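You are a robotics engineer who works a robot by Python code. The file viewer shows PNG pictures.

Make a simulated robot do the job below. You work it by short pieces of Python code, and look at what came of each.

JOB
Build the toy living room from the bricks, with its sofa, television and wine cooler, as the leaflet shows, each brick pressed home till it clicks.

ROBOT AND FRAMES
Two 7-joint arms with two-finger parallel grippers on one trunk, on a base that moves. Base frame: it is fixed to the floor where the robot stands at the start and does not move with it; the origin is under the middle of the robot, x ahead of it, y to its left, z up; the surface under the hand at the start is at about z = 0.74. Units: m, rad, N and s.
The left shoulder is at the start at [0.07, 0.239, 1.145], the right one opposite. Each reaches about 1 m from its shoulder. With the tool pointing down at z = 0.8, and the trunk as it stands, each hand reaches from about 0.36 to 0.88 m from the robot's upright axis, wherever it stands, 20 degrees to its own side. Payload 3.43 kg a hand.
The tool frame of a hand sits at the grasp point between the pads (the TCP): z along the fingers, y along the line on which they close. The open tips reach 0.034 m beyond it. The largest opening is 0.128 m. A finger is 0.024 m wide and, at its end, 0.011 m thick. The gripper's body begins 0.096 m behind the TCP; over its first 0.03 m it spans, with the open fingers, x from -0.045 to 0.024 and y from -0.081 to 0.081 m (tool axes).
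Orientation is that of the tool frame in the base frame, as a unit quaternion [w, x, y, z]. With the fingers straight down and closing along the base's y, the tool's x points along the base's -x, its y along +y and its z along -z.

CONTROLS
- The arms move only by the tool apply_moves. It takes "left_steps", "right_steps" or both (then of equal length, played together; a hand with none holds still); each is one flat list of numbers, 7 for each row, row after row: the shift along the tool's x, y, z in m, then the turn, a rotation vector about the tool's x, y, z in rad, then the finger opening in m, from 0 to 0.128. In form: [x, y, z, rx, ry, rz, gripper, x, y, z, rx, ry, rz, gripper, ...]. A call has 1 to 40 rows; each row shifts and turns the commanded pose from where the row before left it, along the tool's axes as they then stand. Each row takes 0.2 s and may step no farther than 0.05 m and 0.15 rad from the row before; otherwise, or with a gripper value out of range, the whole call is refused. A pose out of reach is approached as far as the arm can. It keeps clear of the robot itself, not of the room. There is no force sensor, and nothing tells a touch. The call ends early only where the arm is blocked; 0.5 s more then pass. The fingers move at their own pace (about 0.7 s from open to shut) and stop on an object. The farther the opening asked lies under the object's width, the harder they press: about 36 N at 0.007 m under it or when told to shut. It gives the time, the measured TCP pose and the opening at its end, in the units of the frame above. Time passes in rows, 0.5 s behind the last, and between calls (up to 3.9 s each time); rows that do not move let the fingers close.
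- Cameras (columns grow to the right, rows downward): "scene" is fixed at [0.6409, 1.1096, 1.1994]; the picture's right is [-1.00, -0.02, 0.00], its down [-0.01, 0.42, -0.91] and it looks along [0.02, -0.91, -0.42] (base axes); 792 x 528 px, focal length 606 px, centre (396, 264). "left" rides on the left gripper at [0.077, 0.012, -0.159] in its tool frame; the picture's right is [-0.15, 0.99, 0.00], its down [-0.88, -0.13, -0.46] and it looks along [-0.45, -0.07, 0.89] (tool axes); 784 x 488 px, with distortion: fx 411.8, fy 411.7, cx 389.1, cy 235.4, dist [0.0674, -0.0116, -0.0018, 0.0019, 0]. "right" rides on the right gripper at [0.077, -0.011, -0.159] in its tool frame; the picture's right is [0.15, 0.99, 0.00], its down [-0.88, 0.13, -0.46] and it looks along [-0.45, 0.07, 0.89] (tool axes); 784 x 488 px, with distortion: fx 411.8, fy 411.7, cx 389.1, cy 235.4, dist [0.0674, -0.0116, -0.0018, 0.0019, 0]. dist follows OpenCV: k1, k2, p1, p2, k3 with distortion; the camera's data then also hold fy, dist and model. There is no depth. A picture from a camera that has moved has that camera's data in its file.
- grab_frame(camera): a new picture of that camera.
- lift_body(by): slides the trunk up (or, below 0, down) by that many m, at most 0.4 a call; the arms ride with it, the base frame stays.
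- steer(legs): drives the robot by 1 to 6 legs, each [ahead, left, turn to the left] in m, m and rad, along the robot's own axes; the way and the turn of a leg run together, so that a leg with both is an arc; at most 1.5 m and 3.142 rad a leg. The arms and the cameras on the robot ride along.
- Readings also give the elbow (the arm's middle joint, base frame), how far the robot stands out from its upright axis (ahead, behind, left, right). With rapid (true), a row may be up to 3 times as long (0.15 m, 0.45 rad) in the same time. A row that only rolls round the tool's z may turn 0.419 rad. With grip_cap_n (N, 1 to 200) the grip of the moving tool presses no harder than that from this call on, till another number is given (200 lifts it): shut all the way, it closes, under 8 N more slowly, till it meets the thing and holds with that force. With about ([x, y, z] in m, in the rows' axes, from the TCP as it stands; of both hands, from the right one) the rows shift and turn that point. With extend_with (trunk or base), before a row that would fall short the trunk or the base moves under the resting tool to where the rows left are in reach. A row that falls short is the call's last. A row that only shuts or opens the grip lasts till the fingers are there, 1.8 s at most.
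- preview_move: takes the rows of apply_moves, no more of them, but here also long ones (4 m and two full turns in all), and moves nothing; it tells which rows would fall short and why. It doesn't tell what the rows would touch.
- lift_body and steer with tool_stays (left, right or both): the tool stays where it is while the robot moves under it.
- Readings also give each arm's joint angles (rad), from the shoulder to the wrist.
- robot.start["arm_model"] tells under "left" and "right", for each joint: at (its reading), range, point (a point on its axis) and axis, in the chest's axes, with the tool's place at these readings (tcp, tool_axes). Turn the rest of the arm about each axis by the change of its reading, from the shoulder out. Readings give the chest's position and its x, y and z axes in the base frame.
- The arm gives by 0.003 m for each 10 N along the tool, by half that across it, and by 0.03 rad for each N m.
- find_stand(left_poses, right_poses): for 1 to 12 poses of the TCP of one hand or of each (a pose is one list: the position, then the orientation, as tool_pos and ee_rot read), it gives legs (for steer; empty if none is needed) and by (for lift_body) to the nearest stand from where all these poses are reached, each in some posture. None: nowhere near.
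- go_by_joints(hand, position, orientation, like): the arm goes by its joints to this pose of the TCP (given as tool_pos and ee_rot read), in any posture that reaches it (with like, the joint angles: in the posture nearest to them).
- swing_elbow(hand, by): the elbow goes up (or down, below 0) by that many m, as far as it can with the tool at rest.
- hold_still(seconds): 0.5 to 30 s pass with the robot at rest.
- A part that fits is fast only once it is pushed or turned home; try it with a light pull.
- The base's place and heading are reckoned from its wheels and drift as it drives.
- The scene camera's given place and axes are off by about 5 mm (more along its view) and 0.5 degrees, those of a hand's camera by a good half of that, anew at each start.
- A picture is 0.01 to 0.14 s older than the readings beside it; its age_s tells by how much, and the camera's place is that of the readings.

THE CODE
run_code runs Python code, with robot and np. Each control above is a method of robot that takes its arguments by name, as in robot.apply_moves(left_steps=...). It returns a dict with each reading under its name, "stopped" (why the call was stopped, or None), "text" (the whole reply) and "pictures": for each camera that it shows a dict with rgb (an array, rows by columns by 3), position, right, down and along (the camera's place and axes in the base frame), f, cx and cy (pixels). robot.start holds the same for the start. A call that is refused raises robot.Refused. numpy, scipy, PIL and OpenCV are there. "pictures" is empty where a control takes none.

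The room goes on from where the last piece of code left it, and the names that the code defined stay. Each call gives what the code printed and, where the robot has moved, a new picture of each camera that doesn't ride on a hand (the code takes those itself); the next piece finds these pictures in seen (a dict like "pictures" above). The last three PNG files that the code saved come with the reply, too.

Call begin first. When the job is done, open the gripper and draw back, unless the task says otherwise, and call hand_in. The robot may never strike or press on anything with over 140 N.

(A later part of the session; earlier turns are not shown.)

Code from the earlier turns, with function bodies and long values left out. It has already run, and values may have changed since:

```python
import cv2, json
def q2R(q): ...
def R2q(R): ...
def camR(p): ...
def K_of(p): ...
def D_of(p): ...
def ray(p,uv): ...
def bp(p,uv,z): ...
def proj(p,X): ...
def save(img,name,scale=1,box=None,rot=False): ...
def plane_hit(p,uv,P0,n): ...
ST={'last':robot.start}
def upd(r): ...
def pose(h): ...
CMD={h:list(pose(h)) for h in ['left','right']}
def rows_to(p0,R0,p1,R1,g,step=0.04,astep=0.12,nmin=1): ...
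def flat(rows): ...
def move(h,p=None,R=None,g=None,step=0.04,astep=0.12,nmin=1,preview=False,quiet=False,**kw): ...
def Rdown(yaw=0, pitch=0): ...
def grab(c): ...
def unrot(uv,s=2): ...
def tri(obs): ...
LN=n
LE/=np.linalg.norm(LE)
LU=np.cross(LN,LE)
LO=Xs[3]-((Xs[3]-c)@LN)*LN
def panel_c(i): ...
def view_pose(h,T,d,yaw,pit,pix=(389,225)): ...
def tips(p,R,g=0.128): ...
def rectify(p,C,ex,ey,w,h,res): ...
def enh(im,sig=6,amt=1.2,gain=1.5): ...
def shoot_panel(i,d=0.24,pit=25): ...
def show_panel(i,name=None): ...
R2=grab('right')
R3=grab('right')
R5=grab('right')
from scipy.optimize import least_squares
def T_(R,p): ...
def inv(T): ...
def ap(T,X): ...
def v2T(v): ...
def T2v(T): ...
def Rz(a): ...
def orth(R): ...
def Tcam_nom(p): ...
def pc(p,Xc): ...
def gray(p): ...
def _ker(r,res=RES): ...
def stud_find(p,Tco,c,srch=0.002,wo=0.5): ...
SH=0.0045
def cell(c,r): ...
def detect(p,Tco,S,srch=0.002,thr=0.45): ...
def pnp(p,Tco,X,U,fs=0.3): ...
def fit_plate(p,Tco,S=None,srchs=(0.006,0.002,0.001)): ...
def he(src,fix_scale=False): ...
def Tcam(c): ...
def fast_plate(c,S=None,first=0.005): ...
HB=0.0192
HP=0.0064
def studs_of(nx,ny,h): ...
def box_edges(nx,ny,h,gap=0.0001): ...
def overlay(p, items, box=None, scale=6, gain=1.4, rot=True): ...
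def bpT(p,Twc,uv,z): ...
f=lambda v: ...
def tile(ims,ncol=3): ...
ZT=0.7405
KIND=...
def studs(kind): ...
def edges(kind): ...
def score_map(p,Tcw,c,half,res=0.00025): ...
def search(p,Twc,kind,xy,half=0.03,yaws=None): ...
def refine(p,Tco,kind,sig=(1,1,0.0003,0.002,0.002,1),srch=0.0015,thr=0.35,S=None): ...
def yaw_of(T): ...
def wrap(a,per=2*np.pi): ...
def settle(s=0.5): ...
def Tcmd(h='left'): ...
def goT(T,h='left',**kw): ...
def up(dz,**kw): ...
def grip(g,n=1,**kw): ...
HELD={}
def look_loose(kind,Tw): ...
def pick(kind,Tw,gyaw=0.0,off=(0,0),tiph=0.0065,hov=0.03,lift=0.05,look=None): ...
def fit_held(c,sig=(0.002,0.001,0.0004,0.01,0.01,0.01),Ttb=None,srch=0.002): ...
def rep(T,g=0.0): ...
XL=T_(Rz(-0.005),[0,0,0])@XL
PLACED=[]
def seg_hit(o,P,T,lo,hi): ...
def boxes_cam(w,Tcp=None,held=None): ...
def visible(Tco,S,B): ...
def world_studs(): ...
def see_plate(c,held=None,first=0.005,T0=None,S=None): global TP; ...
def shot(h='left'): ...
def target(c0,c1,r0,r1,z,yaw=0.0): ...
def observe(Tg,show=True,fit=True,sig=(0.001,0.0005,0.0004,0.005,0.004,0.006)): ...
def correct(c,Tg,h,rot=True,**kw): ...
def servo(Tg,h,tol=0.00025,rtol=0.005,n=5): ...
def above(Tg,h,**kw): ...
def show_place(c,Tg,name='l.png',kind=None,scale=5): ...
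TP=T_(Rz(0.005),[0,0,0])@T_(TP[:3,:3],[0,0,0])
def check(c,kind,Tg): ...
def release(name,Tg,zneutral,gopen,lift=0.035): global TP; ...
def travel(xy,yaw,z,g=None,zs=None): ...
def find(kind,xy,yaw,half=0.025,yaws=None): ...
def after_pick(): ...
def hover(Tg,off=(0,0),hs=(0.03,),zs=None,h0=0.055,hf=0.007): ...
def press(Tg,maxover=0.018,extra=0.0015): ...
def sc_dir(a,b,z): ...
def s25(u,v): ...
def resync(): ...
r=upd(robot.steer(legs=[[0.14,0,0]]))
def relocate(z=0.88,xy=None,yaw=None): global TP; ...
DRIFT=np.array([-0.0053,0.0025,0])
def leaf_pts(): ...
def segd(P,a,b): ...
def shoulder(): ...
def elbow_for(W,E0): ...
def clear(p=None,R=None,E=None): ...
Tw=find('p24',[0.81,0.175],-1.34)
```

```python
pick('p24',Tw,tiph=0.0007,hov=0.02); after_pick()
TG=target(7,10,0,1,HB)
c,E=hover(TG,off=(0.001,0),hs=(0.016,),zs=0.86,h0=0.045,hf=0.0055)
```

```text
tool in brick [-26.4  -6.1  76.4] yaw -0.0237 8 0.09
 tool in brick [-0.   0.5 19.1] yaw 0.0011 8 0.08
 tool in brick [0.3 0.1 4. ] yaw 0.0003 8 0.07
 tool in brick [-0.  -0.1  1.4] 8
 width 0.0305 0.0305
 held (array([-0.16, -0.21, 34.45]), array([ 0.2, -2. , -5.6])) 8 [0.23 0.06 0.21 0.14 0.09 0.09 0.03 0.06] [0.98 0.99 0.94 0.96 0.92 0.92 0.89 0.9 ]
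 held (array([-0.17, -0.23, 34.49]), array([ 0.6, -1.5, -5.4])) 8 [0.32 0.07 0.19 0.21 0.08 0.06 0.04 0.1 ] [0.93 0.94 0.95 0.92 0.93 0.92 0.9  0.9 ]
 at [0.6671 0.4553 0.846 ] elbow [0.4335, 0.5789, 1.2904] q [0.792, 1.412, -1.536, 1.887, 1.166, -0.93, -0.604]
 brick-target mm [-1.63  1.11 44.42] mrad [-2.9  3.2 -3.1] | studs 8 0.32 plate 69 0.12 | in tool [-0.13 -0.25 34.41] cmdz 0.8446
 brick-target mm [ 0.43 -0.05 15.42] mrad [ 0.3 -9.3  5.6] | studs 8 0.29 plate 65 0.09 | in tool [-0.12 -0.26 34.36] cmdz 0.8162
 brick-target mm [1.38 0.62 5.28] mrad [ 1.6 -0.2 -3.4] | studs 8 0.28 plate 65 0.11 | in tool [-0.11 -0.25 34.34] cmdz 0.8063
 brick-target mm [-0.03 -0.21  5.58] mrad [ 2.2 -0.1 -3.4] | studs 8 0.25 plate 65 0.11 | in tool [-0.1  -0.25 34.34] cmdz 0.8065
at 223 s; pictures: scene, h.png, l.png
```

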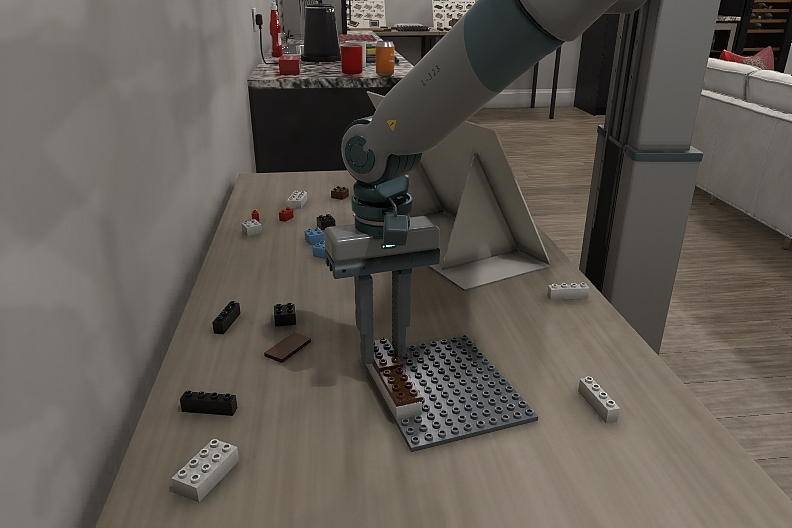

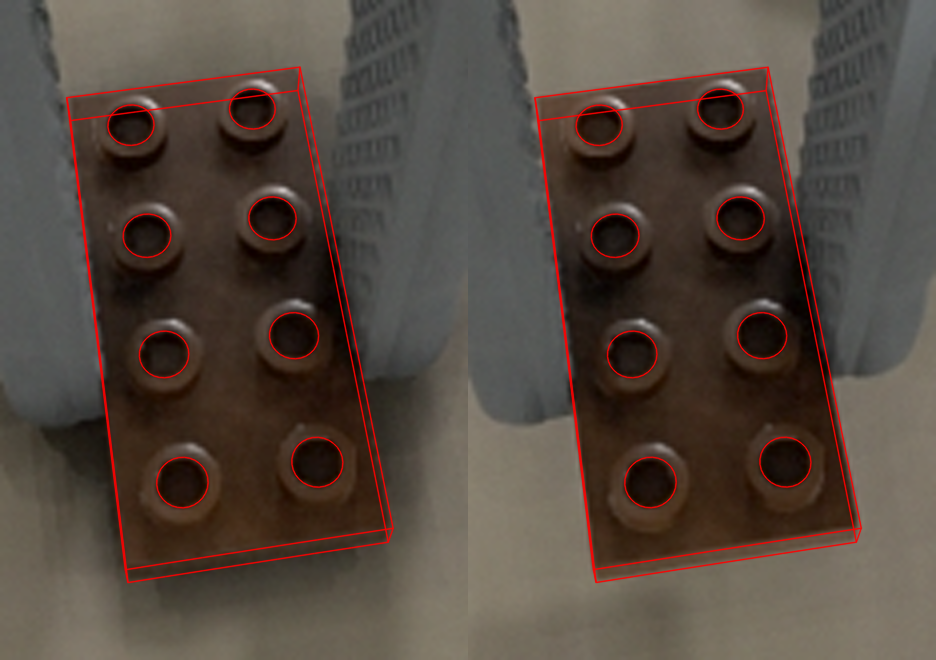

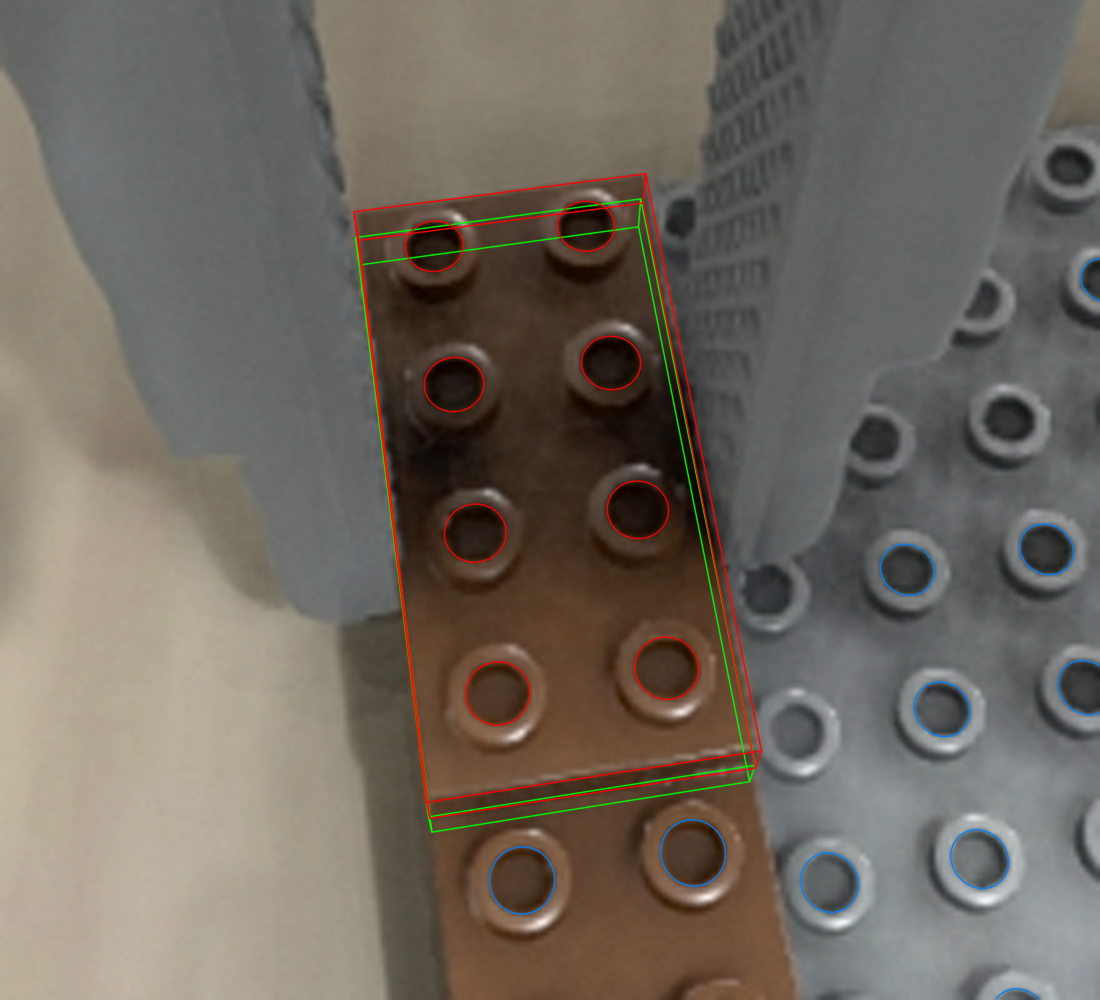

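```python
ok=press(TG)
if ok:
    release('top2',TG,ST['z0']-0.001,0.044)
    travel([0.87,0.335],-1.2,0.85,g=0.056,zs=0.86)
    Tw=find('14',[0.903,0.322],-1.76)
    save(shot()['rgb'],'h.png',1.5,rot=True)
```

```text
brick-target mm [0.09 0.07 3.41] mrad [-4.8  2.2  0.5] | studs 8 0.26 plate 65 0.1 | in tool [-0.09 -0.25 34.33] cmdz 0.803
 brick-target mm [0.1  0.08 3.15] mrad [-4.6  2.9  0.9] | studs 8 0.28 plate 65 0.1 | in tool [-0.1  -0.25 34.35] cmdz 0.799
 brick-target mm [0.1  0.1  2.77] mrad [-5.6  3.   0.6] | studs 8 0.23 plate 66 0.1 | in tool [-0.1  -0.26 34.36] cmdz 0.796
 brick-target mm [0.04 0.09 0.35] mrad [-3.9  4.1  0.7] | studs 8 0.22 plate 67 0.09 | in tool [-0.07 -0.26 34.28] cmdz 0.794
 brick-target mm [0.06 0.1  0.22] mrad [-4.3  1.4  0.5] | studs 8 0.21 plate 67 0.1 | in tool [-0.09 -0.26 34.3 ] cmdz 0.7925
 plate (78, 0.17) [ 0.5892  0.475   0.7467 -0.0006 -0.0009 -1.2049]
 check: height if on grid 0.20 mm (resid 0.31 px, 8 studs); free fit [0.01 0.05 0.19] [-8.9  1.9  0.5]
 at [0.8708 0.3339 0.8493] elbow [0.6019, 0.491, 1.2201] q [1.019, 0.944, -1.494, 1.518, 1.255, -1.189, -0.579]
 found 14 [ 0.9064  0.3221  0.7414 -0.0002 -0.0002 -1.7092] score 0.74 3 0.07
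at 235 s; pictures: scene, l.png, f.png, h.png
```

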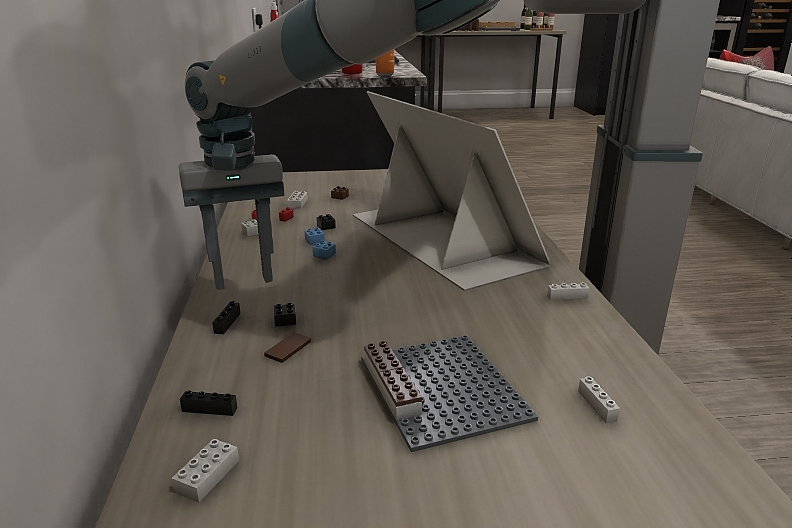

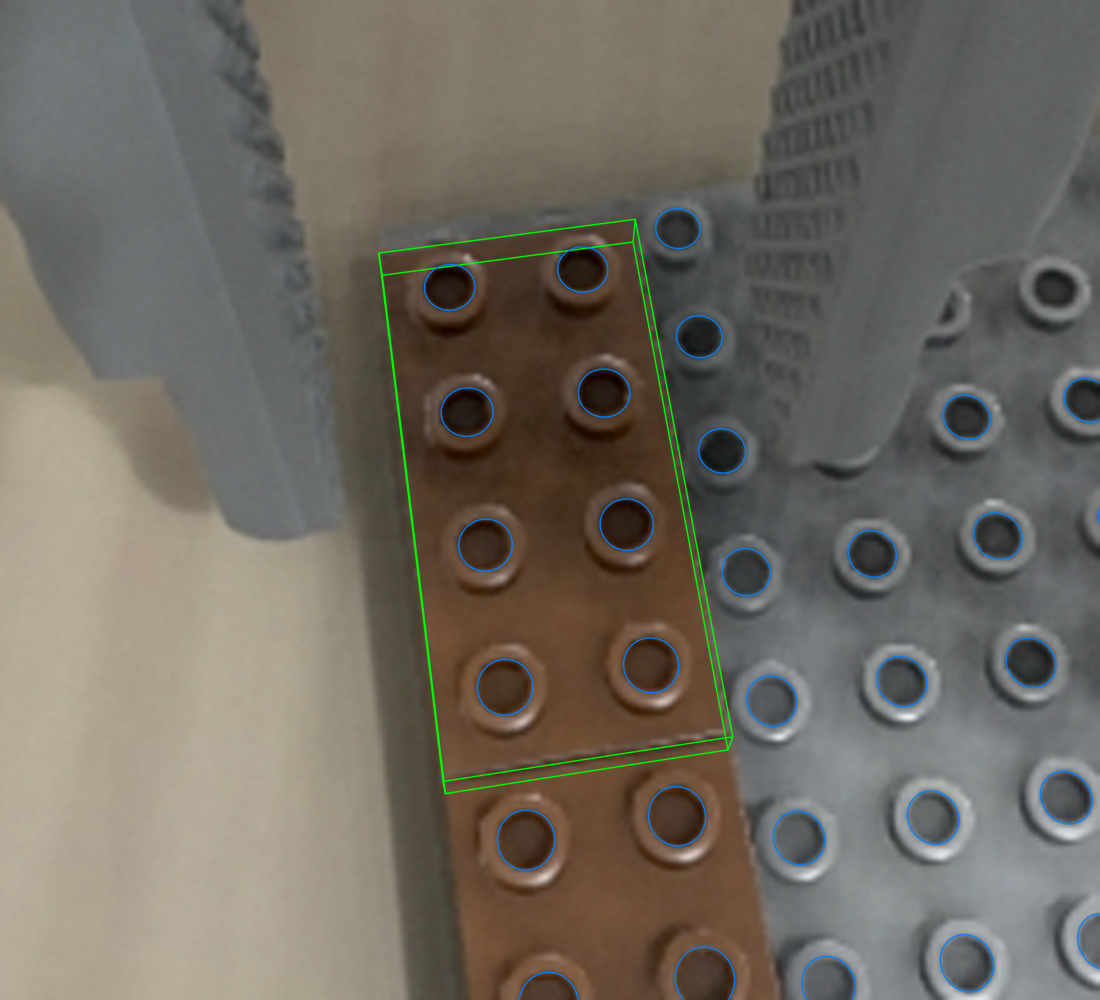

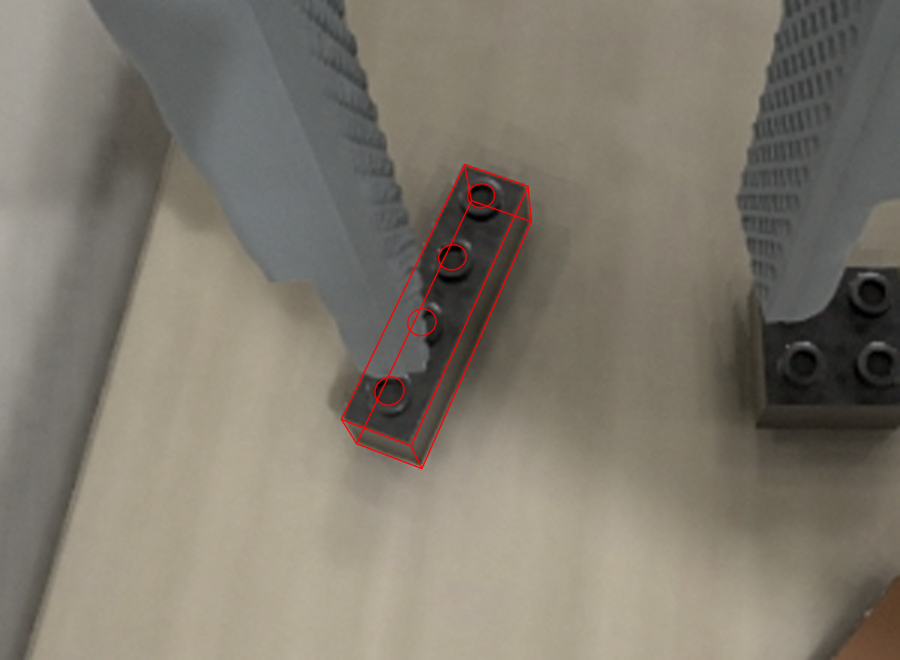

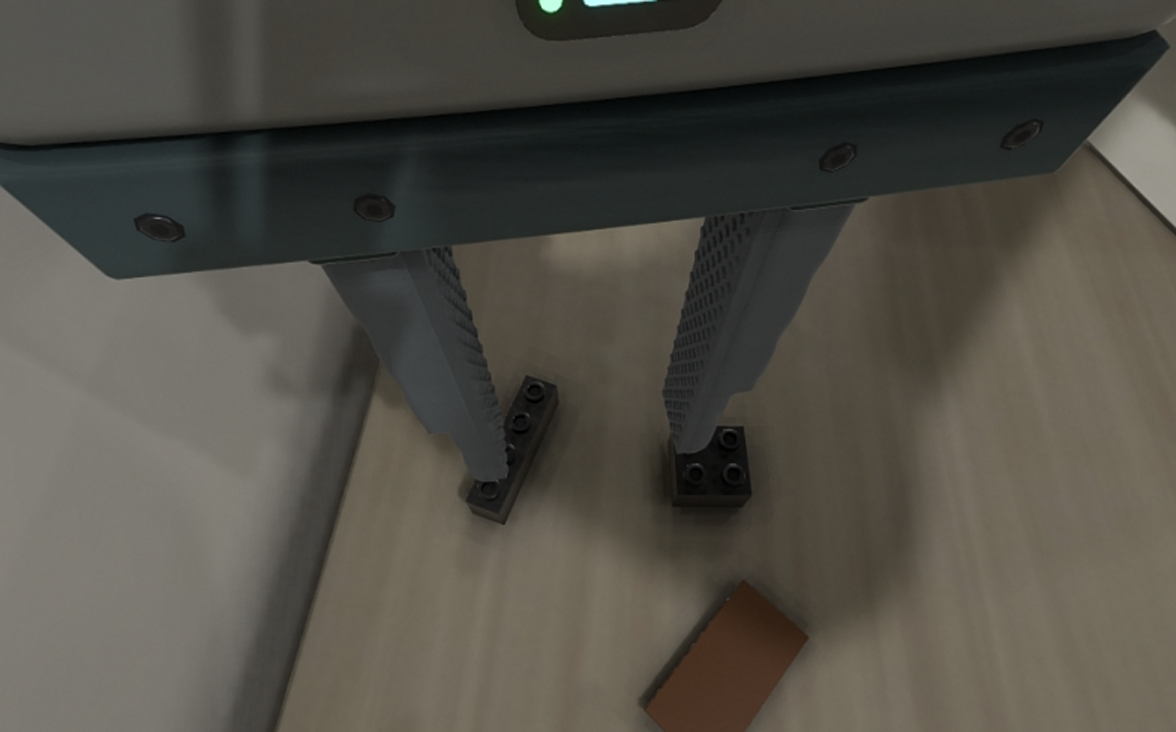

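```python
c=shot()
Ee=bpT(c,Tcam(c),[unrot((378,370),1.5),unrot((278,730),1.5)],ZT); print('table edge',Ee)
print('R3 edge',bp(R3,[unrot((330,228),1.5),unrot((860,322),1.5)],ZT)+DRIFT)
print('skirting',bp(R5,[unrot((560,265),1.5),unrot((650,265),1.5)],0)+DRIFT)
print('R2 edge',bp(R2,[unrot((350,192),1.5),unrot((820,395),1.5)],ZT)+DRIFT)
save(enh(R5['rgb'],1,.3,1.8),'f.png',6,(330,270,460,370),rot=True)
save(enh(seen['scene']['rgb'],1,.3,1.2),'l.png',4,(130,20,330,330))
```

```text
table edge [[0.98606635 0.29362491 0.7405    ]
 [0.96350737 0.44457989 0.7405    ]]
R3 edge [[ 0.99705806  0.20522065  0.7405    ]
 [ 1.0746499  -0.36673379  0.7405    ]]
skirting [[ 1.09105644 -0.45696302  0.        ]
 [ 1.12180112 -0.66399237  0.        ]]
R2 edge [[ 0.90931291  0.76431933  0.7405    ]
 [ 0.9821139  -0.02797332  0.7405    ]]
at 235 s; pictures: f.png, l.png
```

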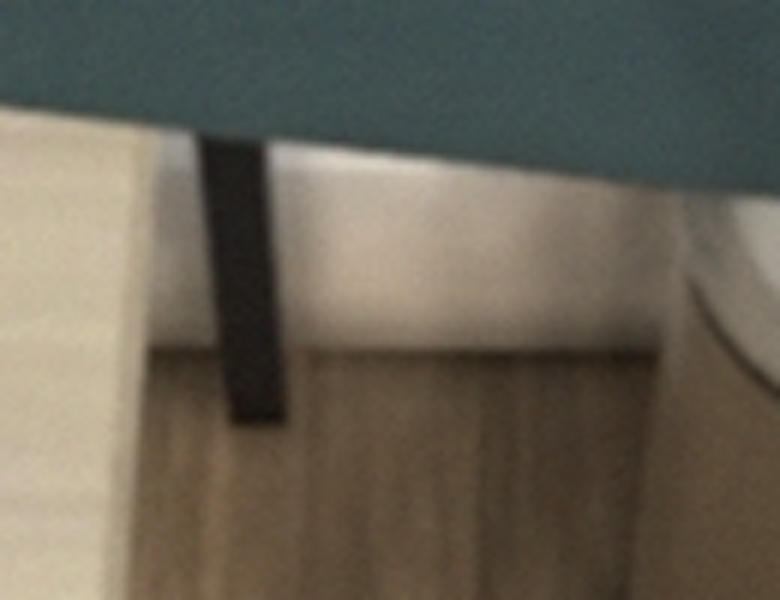

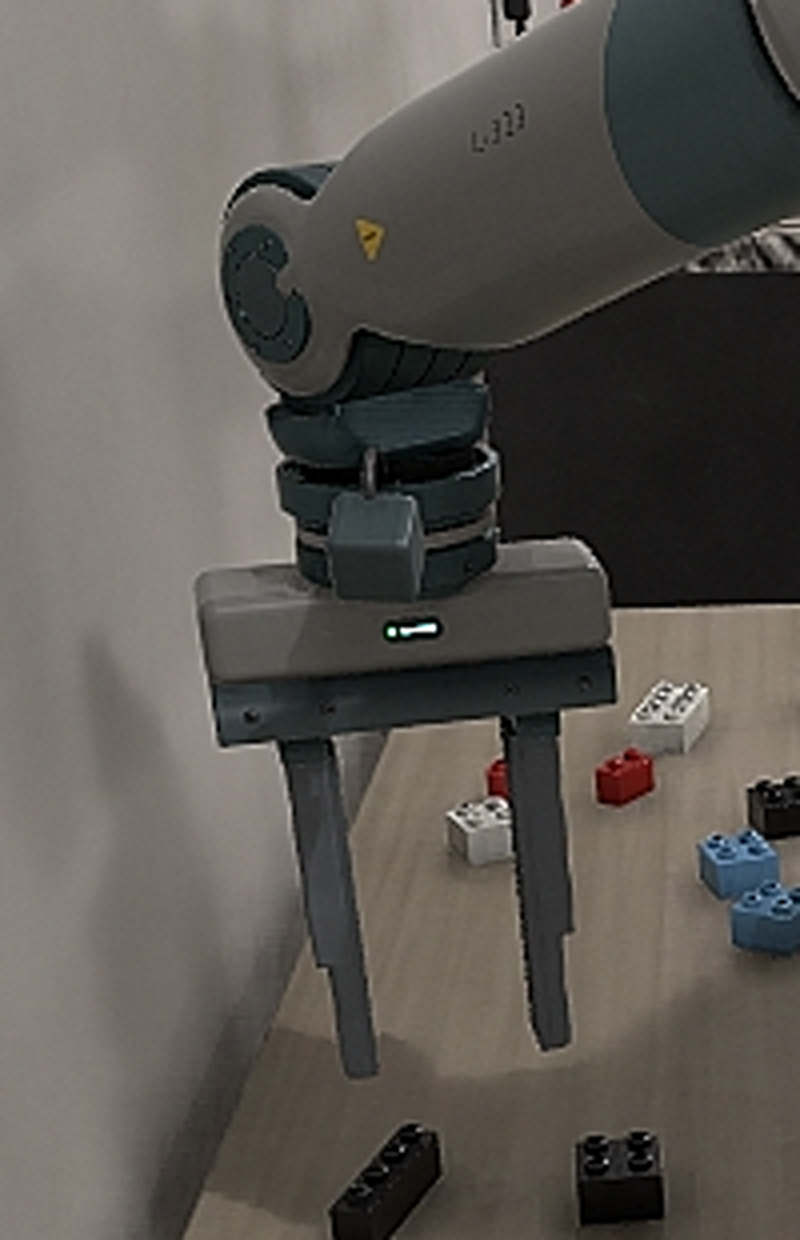

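```python
WN=np.array([1,0.14,0]); WN/=np.linalg.norm(WN); WP=np.array([0.986,0.294,0.74])
def wall_clear(p,R):
    pts=np.array([[x,y,-0.11] for x in(-0.028,0.028) for y in(-0.072,0.072)]+[[-0.047,y,-0.11] for y in(-0.025,0.025)]+[[0.125,y,-0.17] for y in(-0.015,0.04)])
    d=((WP-(p+pts@R.T))@WN).min(); dw=(WP-(p-R[:,2]*0.236))@WN-0.055
    return round(float(d),3),round(float(dw),3)
def edge_samples(p,Tco,kind,w=None,sp=0.002):
    E=edges(kind); X=[];D=[]
    for a,b in E:
        L=np.linalg.norm(b-a); n=max(1,int((L-0.003)/sp))
        t=(np.linspace(0.0015,L-0.0015,n) if n>1 else np.array([L/2]))/L
        X+=list(a+t[:,None]*(b-a)); D+=[(b-a)/L]*n
    X=np.array(X);D=np.array(D); Xc=ap(Tco,X)
    nx,ny,h=KIND[kind]; m=0.0004
    hid=np.zeros(len(X),bool)
    if kind=='11':
        o=inv(Tco)[:3,3]; hid=(X[:,2]<0.001)&(((o-X)[:,:2]*X[:,:2]).sum(1)<0)
    elif kind=='slope':
        hid=seg_hit(np.zeros(3),Xc,Tco,[-0.016+m,-0.016+m,m],[0.016-m,0-m,h-m])|seg_hit(np.zeros(3),Xc,Tco,[-0.016+m,-0.016+m,m],[0.016-m,0.016-m,0.003])
    else: hid=seg_hit(np.zeros(3),Xc,Tco,[-nx*.008+m,-ny*.008+m,m],[nx*.008-m,ny*.008-m,h-m])
    for s in studs(kind): hid|=seg_hit(np.zeros(3),Xc,Tco,s-[0.0044,0.0052,SH-0.0003],s+[0.0044,0.0052,0])
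    if w is not None:
        for T,lo,hi in boxes_cam(w)[:5]: hid|=seg_hit(np.zeros(3),Xc,T,np.array(lo)-0.0015,np.array(hi)+0.0015)
    return X[~hid],D[~hid]
def edge_find(p,Tco,X,D,rng=1.5,thr=5):
    if '_c' not in p: p['_c']=p['rgb'].astype(np.float32)
    u=pc(p,ap(Tco,X)); t=pc(p,ap(Tco,X+D*0.0005))-u; t/=np.linalg.norm(t,axis=1)[:,None]+1e-12; n=np.c_[-t[:,1],t[:,0]]
    s=np.arange(-rng-1,rng+1.01,0.25); prof=0
    for k in (-1.5,-0.5,0.5,1.5):
        q=u[:,None,:]+s[None,:,None]*n[:,None,:]+k*t[:,None,:]
        prof=prof+cv2.remap(p['_c'],q[...,0].astype(np.float32),q[...,1].astype(np.float32),cv2.INTER_CUBIC)/4
    g=np.linalg.norm(prof[:,4:]-prof[:,:-4],axis=2)/1.73; sg=s[2:-2]
    i=g[:,1:-1].argmax(1)+1; r=np.arange(len(X)); a,b,c_=g[r,i-1],g[r,i],g[r,i+1]
    ok=(b>=a)&(b>=c_)&(b>thr); d=sg[i]+0.25*np.clip(0.5*(a-c_)/(a-2*b+c_-1e-9),-1,1)
    return X[ok],(u+d[:,None]*n)[ok],n[ok],b[ok]
def refine2(p,Tco,kind,sig,w=None,rngs=(2.5,1.25),ssig=0.15,esig=0.5,srch=0.0015):
    T0=Tco.copy(); v=np.zeros(6); sig=np.array(sig,float); S=studs(kind)
    if w is not None: S=visible(T0,S,[(T,np.array(lo)+0.001,np.array(hi)-0.001) for T,lo,hi in boxes_cam(w)[:5]])
    for it,rg in enumerate(rngs):
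        T=T0@v2T(v)
        X,U,sc=detect(p,T,S,srch if it==0 else 0.0008,0.45) if len(S) else ([],[],[])
        if it==0 and len(X):
            f=lambda v:np.r_[(pc(p,ap(T0@v2T(v),X))-U).ravel()/ssig,v/sig]
            v=least_squares(f,v,loss='soft_l1',f_scale=2,x_scale=[.001]*3+[.01]*3).x; T=T0@v2T(v); rg=1.25
        Xe,Ue,Ne,Ge=edge_find(p,T,*edge_samples(p,T,kind,w),rng=rg)
        we=np.clip(Ge/20,0.3,1)/esig
        def f(v):
            T=T0@v2T(v); o=[((pc(p,ap(T,Xe))-Ue)*Ne).sum(1)*we,v/sig]
            if len(X): o.append((pc(p,ap(T,X))-U).ravel()/ssig)
            return np.concatenate(o)
        v=least_squares(f,v,loss='soft_l1',f_scale=1.5,x_scale=[.001]*3+[.01]*3).x
    T=T0@v2T(v); ee=((pc(p,ap(T,Xe))-Ue)*Ne).sum(1)
    e=np.linalg.norm(pc(p,ap(T,X))-U,axis=1) if len(X) else np.zeros(1)
    p['edge']=(len(Xe),float(np.sqrt(np.mean(ee**2)).round(2)) if len(Xe) else 9,Ue)
    return T,len(X),e,np.array(sc)
# test on the last held plate
c=HELD['c1']
print(rep(XL@refine(c,inv(XL)@HELD['Ttb'],'p24',sig=(0.002,0.0005,0.0004,0.005,0.004,0.008))[0]))
print(rep(XL@refine2(c,inv(XL)@HELD['Ttb'],'p24',(0.002,0.0005,0.0004,0.005,0.004,0.008),c['w'])[0]),c['edge'][:2])
print(rep(XL@refine2(c,inv(XL)@HELD['Ttb'],'tile',(0.002,0.0005,0.0004,0.005,0.004,0.008),c['w'])[0]),c['edge'][:2])
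yw=yaw_of(Tw)+np.pi/2
print(wall_clear(np.r_[Tw[:2,3],0.78],Rdown(yw)),clear(np.r_[Tw[:2,3],0.78],Rdown(yw)))
travel([0.86,0.322],yw,0.85,g=0.088,zs=0.85)
travel(Tw[:2,3],yw,0.84,zs=0.84)
Tw=find('14',Tw[:2,3],yaw_of(Tw),half=0.007)
```

```text
(array([-0.15, -0.24, 34.44]), array([ 1. , -1.6, -5.4]))
(array([-0.46, -0.22, 35.08]), array([-2.1, -3.7, -5.8])) (70, 0.22)
(array([-0.57, -0.16, 35.28]), array([-0.8, -0.2, -6.7])) (72, 0.22)
(0.023, 0.02) ({'up': 0.206, 'fore': 0.264, 'wrist': 0.348, 'body': 0.337, 'cam': 0.314, 'fing': 0.333}, array([0.64, 0.43, 1.19]))
 at [0.8616 0.3233 0.8481] elbow [0.5907, 0.4915, 1.2044] q [0.953, 0.944, -1.4, 1.571, 1.208, -1.244, 0.511]
 at [0.9089 0.3215 0.8391] elbow [0.6205, 0.4592, 1.1935] q [0.977, 0.843, -1.382, 1.375, 1.234, -1.246, 0.407]
 found 14 [ 0.9076  0.3228  0.7415 -0.0002 -0.0002 -1.7029] score 0.91 4 0.21
at 240 s; pictures: scene, f.png
```

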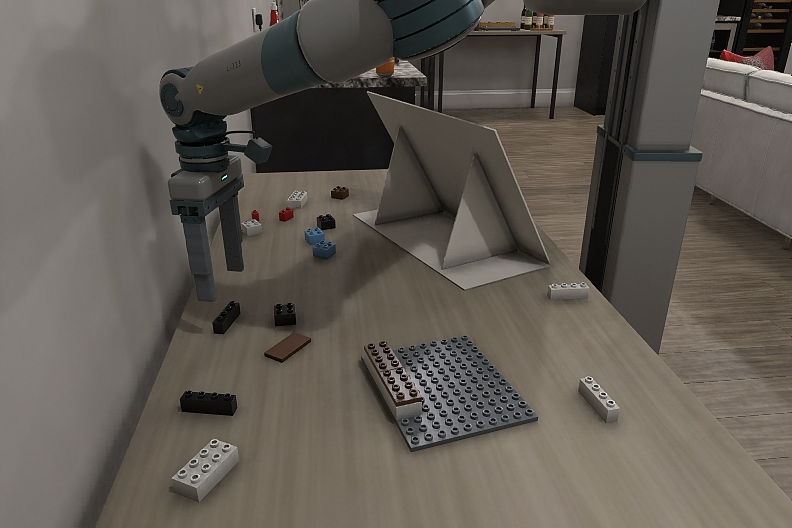

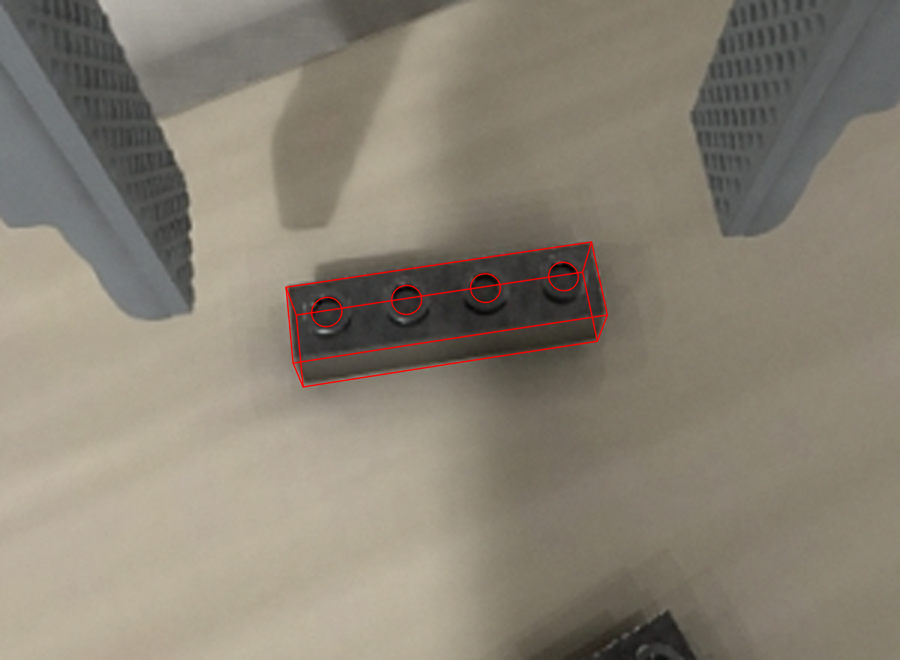

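```python
_be=box_edges
def box_edges(nx,ny,h,gap=0.0002): return _be(nx,ny,h,gap)
pick('14',Tw,gyaw=np.pi/2); after_pick()
c=HELD['c1']
T,n,e,sc=refine2(c,inv(XL)@HELD['Ttb'],'14',(0.0005,0.002,0.0004,0.004,0.005,0.008),c['w']); print(rep(XL@T,np.pi/2),e.round(2),c['edge'][:2])
```

```text
tool in brick [ 1.1  1.3 64.7] yaw -0.0084 4 0.22
 tool in brick [ 0.2 -1.2 29.4] yaw 0.0018 4 0.15
 tool in brick [-0.5  0.6 10.6] yaw 0.0017 4 0.18
 tool in brick [ 0.4 -0.2  7.6] 4
 width 0.0625 0.0625
 held (array([-0.17, -0.17, 40.73]), array([ 0.5, -0. ,  3.3])) 4 [0.02 0.09 0.12 0.1 ] [0.52 0.66 0.69 0.57]
 held (array([-0.45, -0.13, 41.22]), array([-1.4,  0. ,  3.3])) 4 [0.13 0.26 0.13 0.11] [0.43 0.59 0.66 0.45]
(array([-0.94, -0.15, 41.59]), array([-1.7, -5.4,  6.5])) [0.24 0.36] (79, 0.26)
at 247 s; pictures: scene, h.png
```

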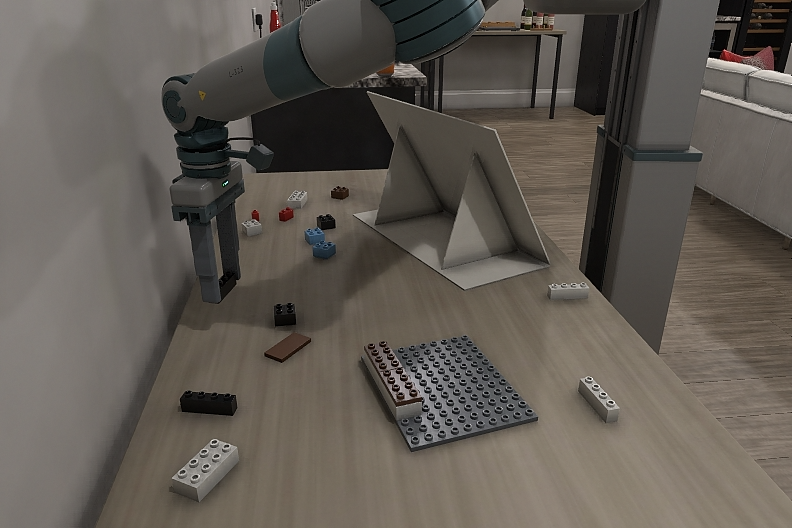

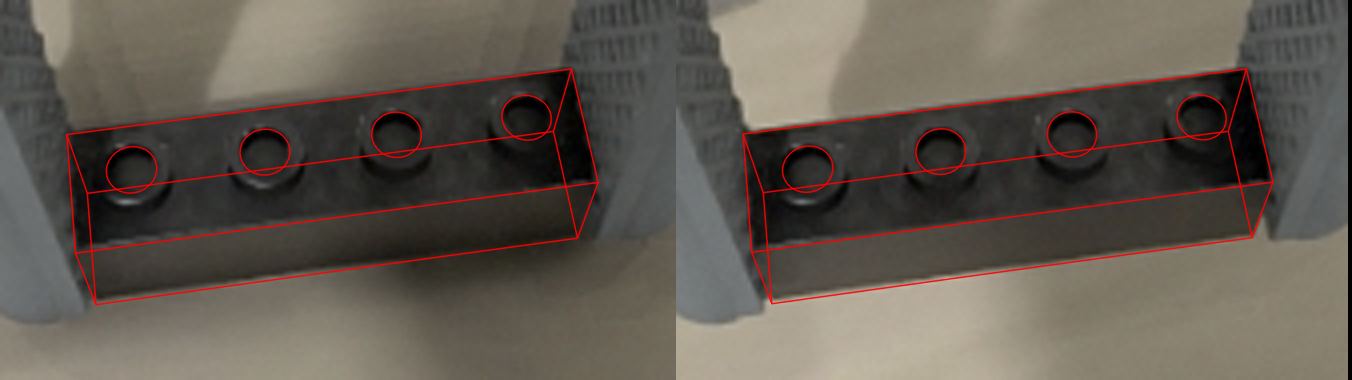

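```python
def fit_held(c,sig=(0.002,0.001,0.0004,0.01,0.01,0.01),Ttb=None,srch=0.002):
    kind=HELD['kind']; Ttb=HELD['Ttb'] if Ttb is None else Ttb
    sig=np.array(sig,float)
    if HELD.get('zsig'): sig[2]=HELD['zsig']
    if abs(np.sin(HELD['gyaw']))>0.7: sig=sig[[1,0,2,4,3,5]]
    if HELD.get('edges'): return refine2(c,inv(XL)@Ttb,kind,sig,c['w'],srch=srch,esig=HELD.get('esig',0.8))
    return refine(c,inv(XL)@Ttb,kind,sig=sig,srch=srch)
HELD['Ttb'][:3,3]=[-0.00055,-0.00015,0.0410]; HELD['edges']=True; HELD['zsig']=0.0001
move('left',CMD['left'][0]+[-0.06,0,0.03],quiet=True)
TG=target(6,9,0,0,HB+HP)
c,E=hover(TG,hs=(0.016,),zs=0.87,h0=0.045)
```

```text
at [0.6692 0.4738 0.8559] elbow [0.4206, 0.5827, 1.2984] q [0.686, 1.44, -1.391, 1.862, 1.222, -0.948, 0.894]
 brick-target mm [-0.7   1.61 42.82] mrad [4.9 2.  0.2] | studs 2 0.39 plate 60 0.2 | in tool [-0.67 -0.15 41.01] cmdz 0.8575
 brick-target mm [ 0.51 -0.51 16.26] mrad [-1.8  1.4 -0.7] | studs 3 0.25 plate 55 0.14 | in tool [-0.48 -0.13 40.99] cmdz 0.8307
 brick-target mm [-0.47  0.46  6.6 ] mrad [-0.8  1.6  0.6] | studs 3 0.3 plate 54 0.2 | in tool [-0.51 -0.12 40.99] cmdz 0.8215
 brick-target mm [ 0.42 -0.15  7.17] mrad [-0.1  1.7  0.1] | studs 3 0.27 plate 55 0.17 | in tool [-0.5  -0.12 40.99] cmdz 0.8219
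 brick-target mm [ 0.42 -0.12  7.18] mrad [0.3 1.4 0.1] | studs 3 0.27 plate 55 0.14 | in tool [-0.51 -0.12 40.99] cmdz 0.8217
 brick-target mm [-0.59 -0.18  6.76] mrad [0.2 1.5 0.2] | studs 3 0.31 plate 55 0.13 | in tool [-0.52 -0.12 41.  ] cmdz 0.8215
 brick-target mm [-0.65 -0.2   6.85] mrad [-0.3  1.3  0.4] | studs 3 0.29 plate 55 0.13 | in tool [-0.51 -0.12 40.99] cmdz 0.8217
 brick-target mm [0.59 0.25 7.13] mrad [ 0.4  1.5 -0.1] | studs 3 0.3 plate 54 0.16 | in tool [-0.51 -0.13 40.99] cmdz 0.8219
at 259 s; pictures: scene, l.png
```

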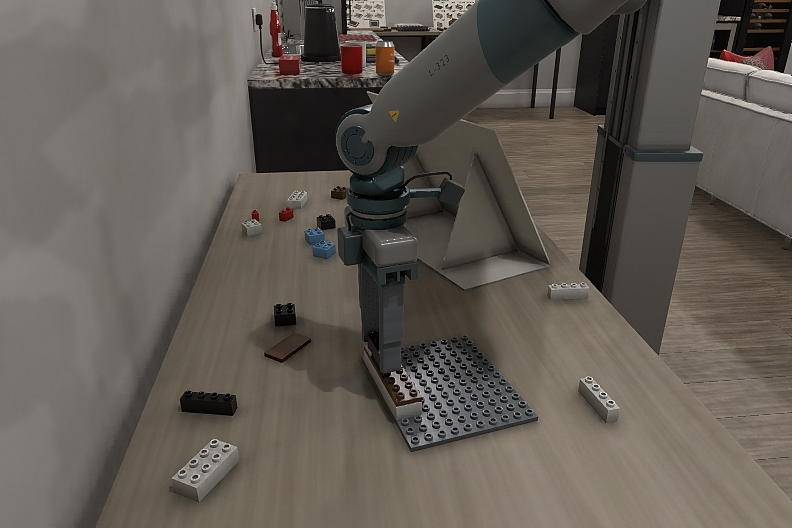

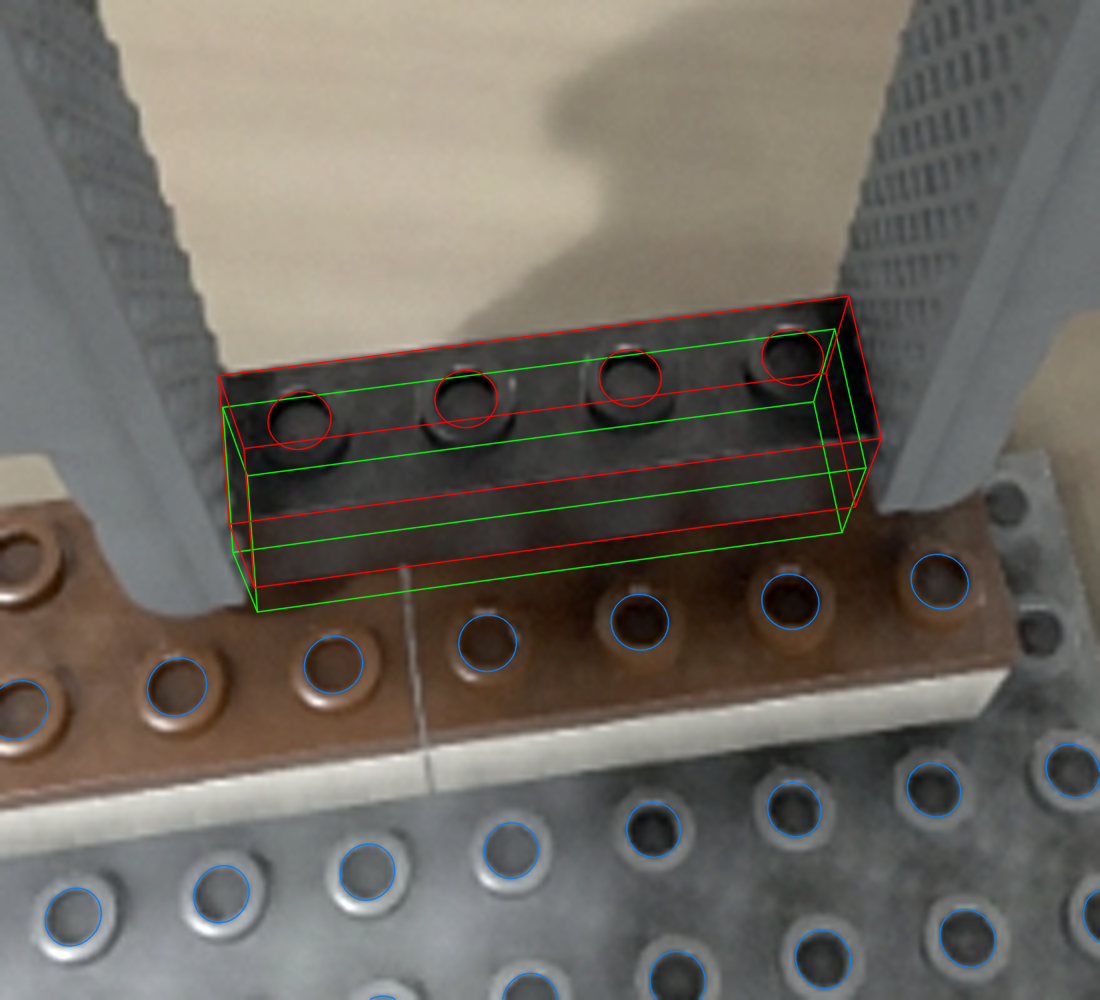

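```python
def servo(Tg,h,tol=0.0004,rtol=0.007,n=7):
    for i in range(n):
        c,E=observe(Tg); v=T2v(E)
        if np.hypot(v[0],v[1])<tol and v[2]<h+0.002 and np.abs(v[3:]).max()<rtol: return c,E
        hh=h
        if np.linalg.norm([v[0],v[1],v[2]-h])<0.0011: hh=h+0.0013 if v[2]<h+0.0003 else h-0.0007
        correct(c,Tg,hh,rot=np.abs(v[3:]).max()>0.004,step=0.012)
    return observe(Tg)
c,E=servo(TG,0.006)
if np.hypot(*E[:2,3])<0.0005:
    ok=press(TG,maxover=0.014)
```

```text
brick-target mm [0.59 0.25 7.14] mrad [ 0.4  1.3 -0.1] | studs 3 0.27 plate 54 0.16 | in tool [-0.51 -0.13 40.99] cmdz 0.8219
 brick-target mm [-0.38  0.42  5.8 ] mrad [-0.4  1.  -0.2] | studs 3 0.31 plate 54 0.14 | in tool [-0.51 -0.13 40.99] cmdz 0.8208
 brick-target mm [ 0.44 -0.05  7.06] mrad [ 0.9  1.4 -0.4] | studs 3 0.25 plate 55 0.13 | in tool [-0.52 -0.13 40.99] cmdz 0.8223
 brick-target mm [ 0.26 -0.2   6.3 ] mrad [-0.5  1.2  0.3] | studs 3 0.27 plate 54 0.14 | in tool [-0.49 -0.13 40.99] cmdz 0.8212
 brick-target mm [ 0.34 -0.55  3.3 ] mrad [0.2 2.4 0.1] | studs 3 0.28 plate 53 0.13 | in tool [-0.49 -0.11 40.99] cmdz 0.8169
 brick-target mm [ 0.31 -0.5   3.18] mrad [-0.4  1.4  0.8] | studs 3 0.34 plate 53 0.15 | in tool [-0.5  -0.13 40.99] cmdz 0.8129
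 brick-target mm [ 0.31 -0.48  3.13] mrad [4.3 2.2 0.3] | studs 3 0.35 plate 53 0.15 | in tool [-0.5  -0.1  40.99] cmdz 0.8099
 brick-target mm [ 0.32 -0.46  3.13] mrad [5.5 1.9 0.8] | studs 3 0.34 plate 53 0.13 | in tool [-0.51 -0.11 40.99] cmdz 0.8079
 brick-target mm [ 0.33 -0.46  3.11] mrad [6.7 2.  0.8] | studs 3 0.35 plate 53 0.14 | in tool [-0.5  -0.1  40.99] cmdz 0.8059
 brick-target mm [ 0.34 -0.44  3.1 ] mrad [8.2 1.7 1. ] | studs 3 0.39 plate 53 0.14 | in tool [-0.52 -0.11 40.99] cmdz 0.8039
 brick-target mm [ 0.3  -0.42  2.52] mrad [17.6  3.8  0.5] | studs 3 0.54 plate 54 0.18 | in tool [-0.73 -0.14 40.98] cmdz 0.8019
at 269 s; pictures: scene, l.png
```

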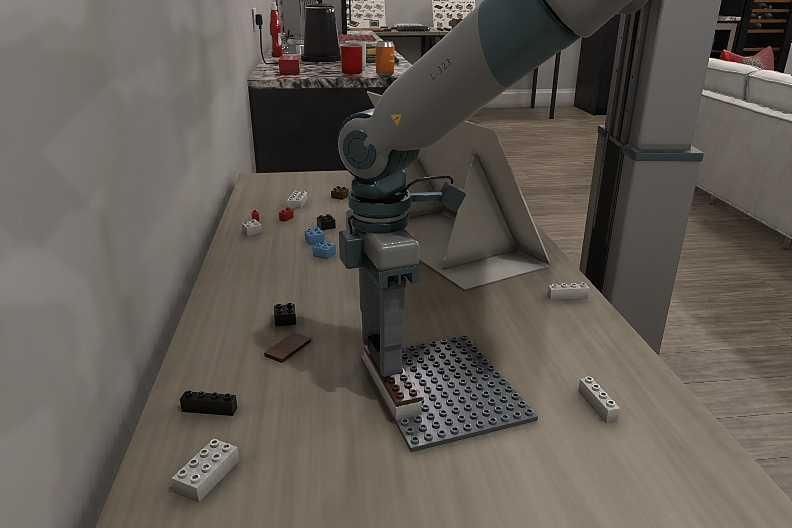

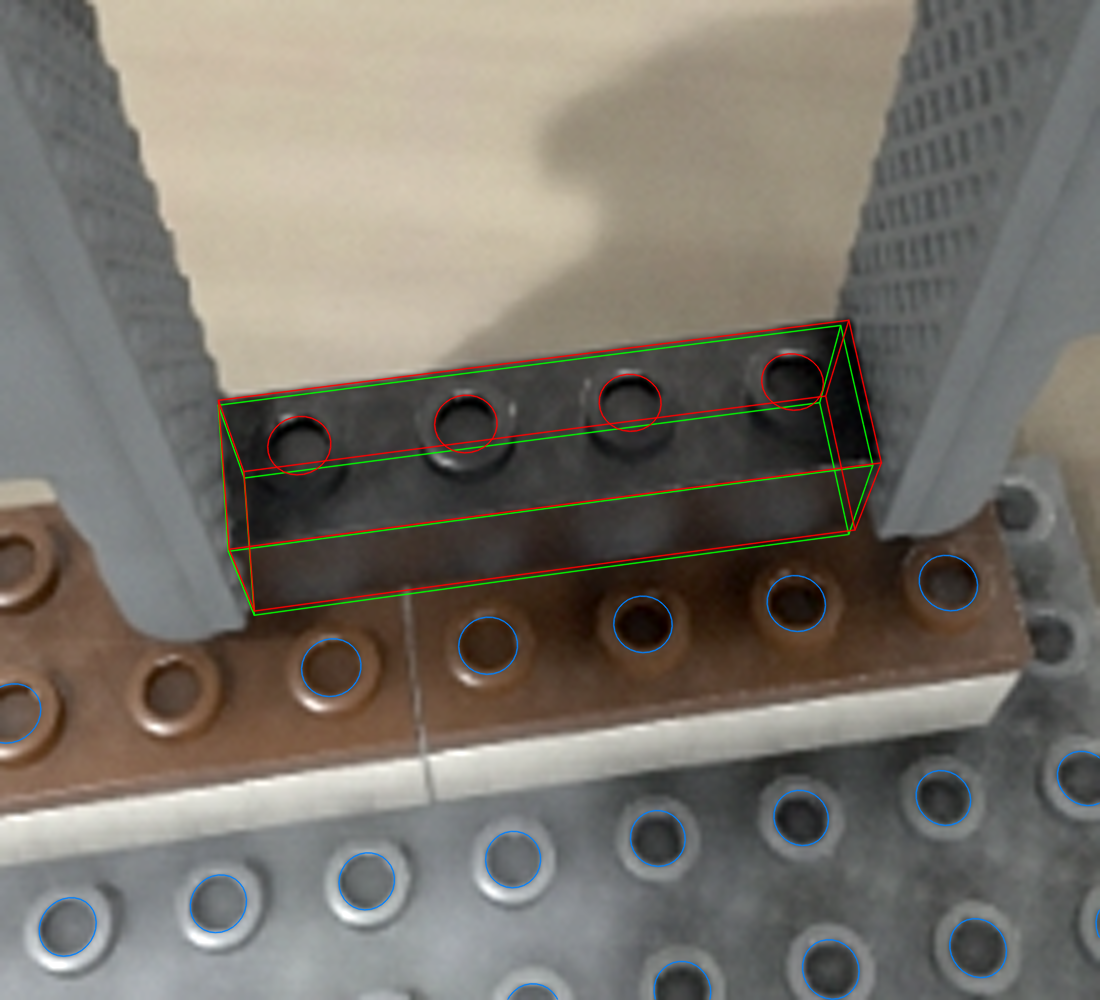

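```python
cS=ST['c']
move('left',[*CMD['left'][0][:2],0.8235],step=0.004,quiet=True); settle()
c,E=observe(TG)
for cc in (cS,c):
    print('plate in base',T2v(Tcam(cc)@cc['Tcp']).round(4),'tool in plate',(T2v(inv(XL@cc['Tcp']))[:3]*1000).round(2))
    T,n,e,sc=refine(cc,inv(XL)@HELD['Ttb'],'14',sig=(0.002,0.002,0.003,0.002,0.005,0.008),thr=0.3); print(' studs',rep(XL@T,np.pi/2),e.round(2),sc.round(2))
    T,n,e,sc=refine2(cc,inv(XL)@HELD['Ttb'],'14',(0.002,0.002,0.003,0.02,0.005,0.008),cc['w']); print(' edges',rep(XL@T,np.pi/2),e.round(2),cc['edge'][:2])
    r=pc(cc,ap(cc['Tcp'],cc['X']))-cc['U']; hi=cc['X'][:,2]>0.02
    print(' resid top studs',r[hi].round(2).tolist())
save(np.vstack([enh(x['rgb'],1,.3,2.0)[140:250,300:490][::-1,::-1] for x in (cS,c)]),'l.png',6)
```

```text
brick-target mm [-1.3  -0.57  9.36] mrad [ 3.6  0.3 -1.3] | studs 3 0.61 plate 55 0.15 | in tool [-0.62 -0.13 40.98] cmdz 0.8235
plate in base [ 0.5903  0.4759  0.747  -0.0003  0.0004 -1.2011] tool in plate [32.31 70.73 69.1 ]
 studs (array([-0.04, -0.24, 40.6 ]), array([2.4, 0. , 3.5])) [0.24 0.26 0.25 0.26] [0.32 0.65 0.46 0.61]
 edges (array([-0.75, -0.05, 39.75]), array([ -0.2, -41.5,   4.5])) [0.21 0.27 0.26] (70, 0.58)
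 resid top studs [[-0.09, 0.06], [-0.08, -0.06], [-0.01, 0.09], [0.13, 0.33], [-0.04, -0.09], [0.3, -0.15], [0.46, -0.1], [0.32, -0.24]]
plate in base [ 0.591   0.4752  0.7463 -0.0004 -0.0011 -1.2021] tool in plate [30.56 71.   75.94]
 studs (array([ 0.49,  0.  , 39.17]), array([-0.8,  0. ,  6.5])) [0.08 0.24 0.11] [0.64 0.46 0.6 ]
 edges (array([-0.61, -0.1 , 39.58]), array([ -0.6, -36.2,   4.8])) [0.13 0.24] (66, 0.52)
 resid top studs [[-0.07, -0.05], [-0.03, -0.05], [-0.01, -0.03], [-0.12, 0.13], [0.09, 0.22], [0.01, 0.07], [0.31, -0.04], [0.4, -0.08], [0.24, -0.41]]
at 271 s; pictures: scene, l.png
```

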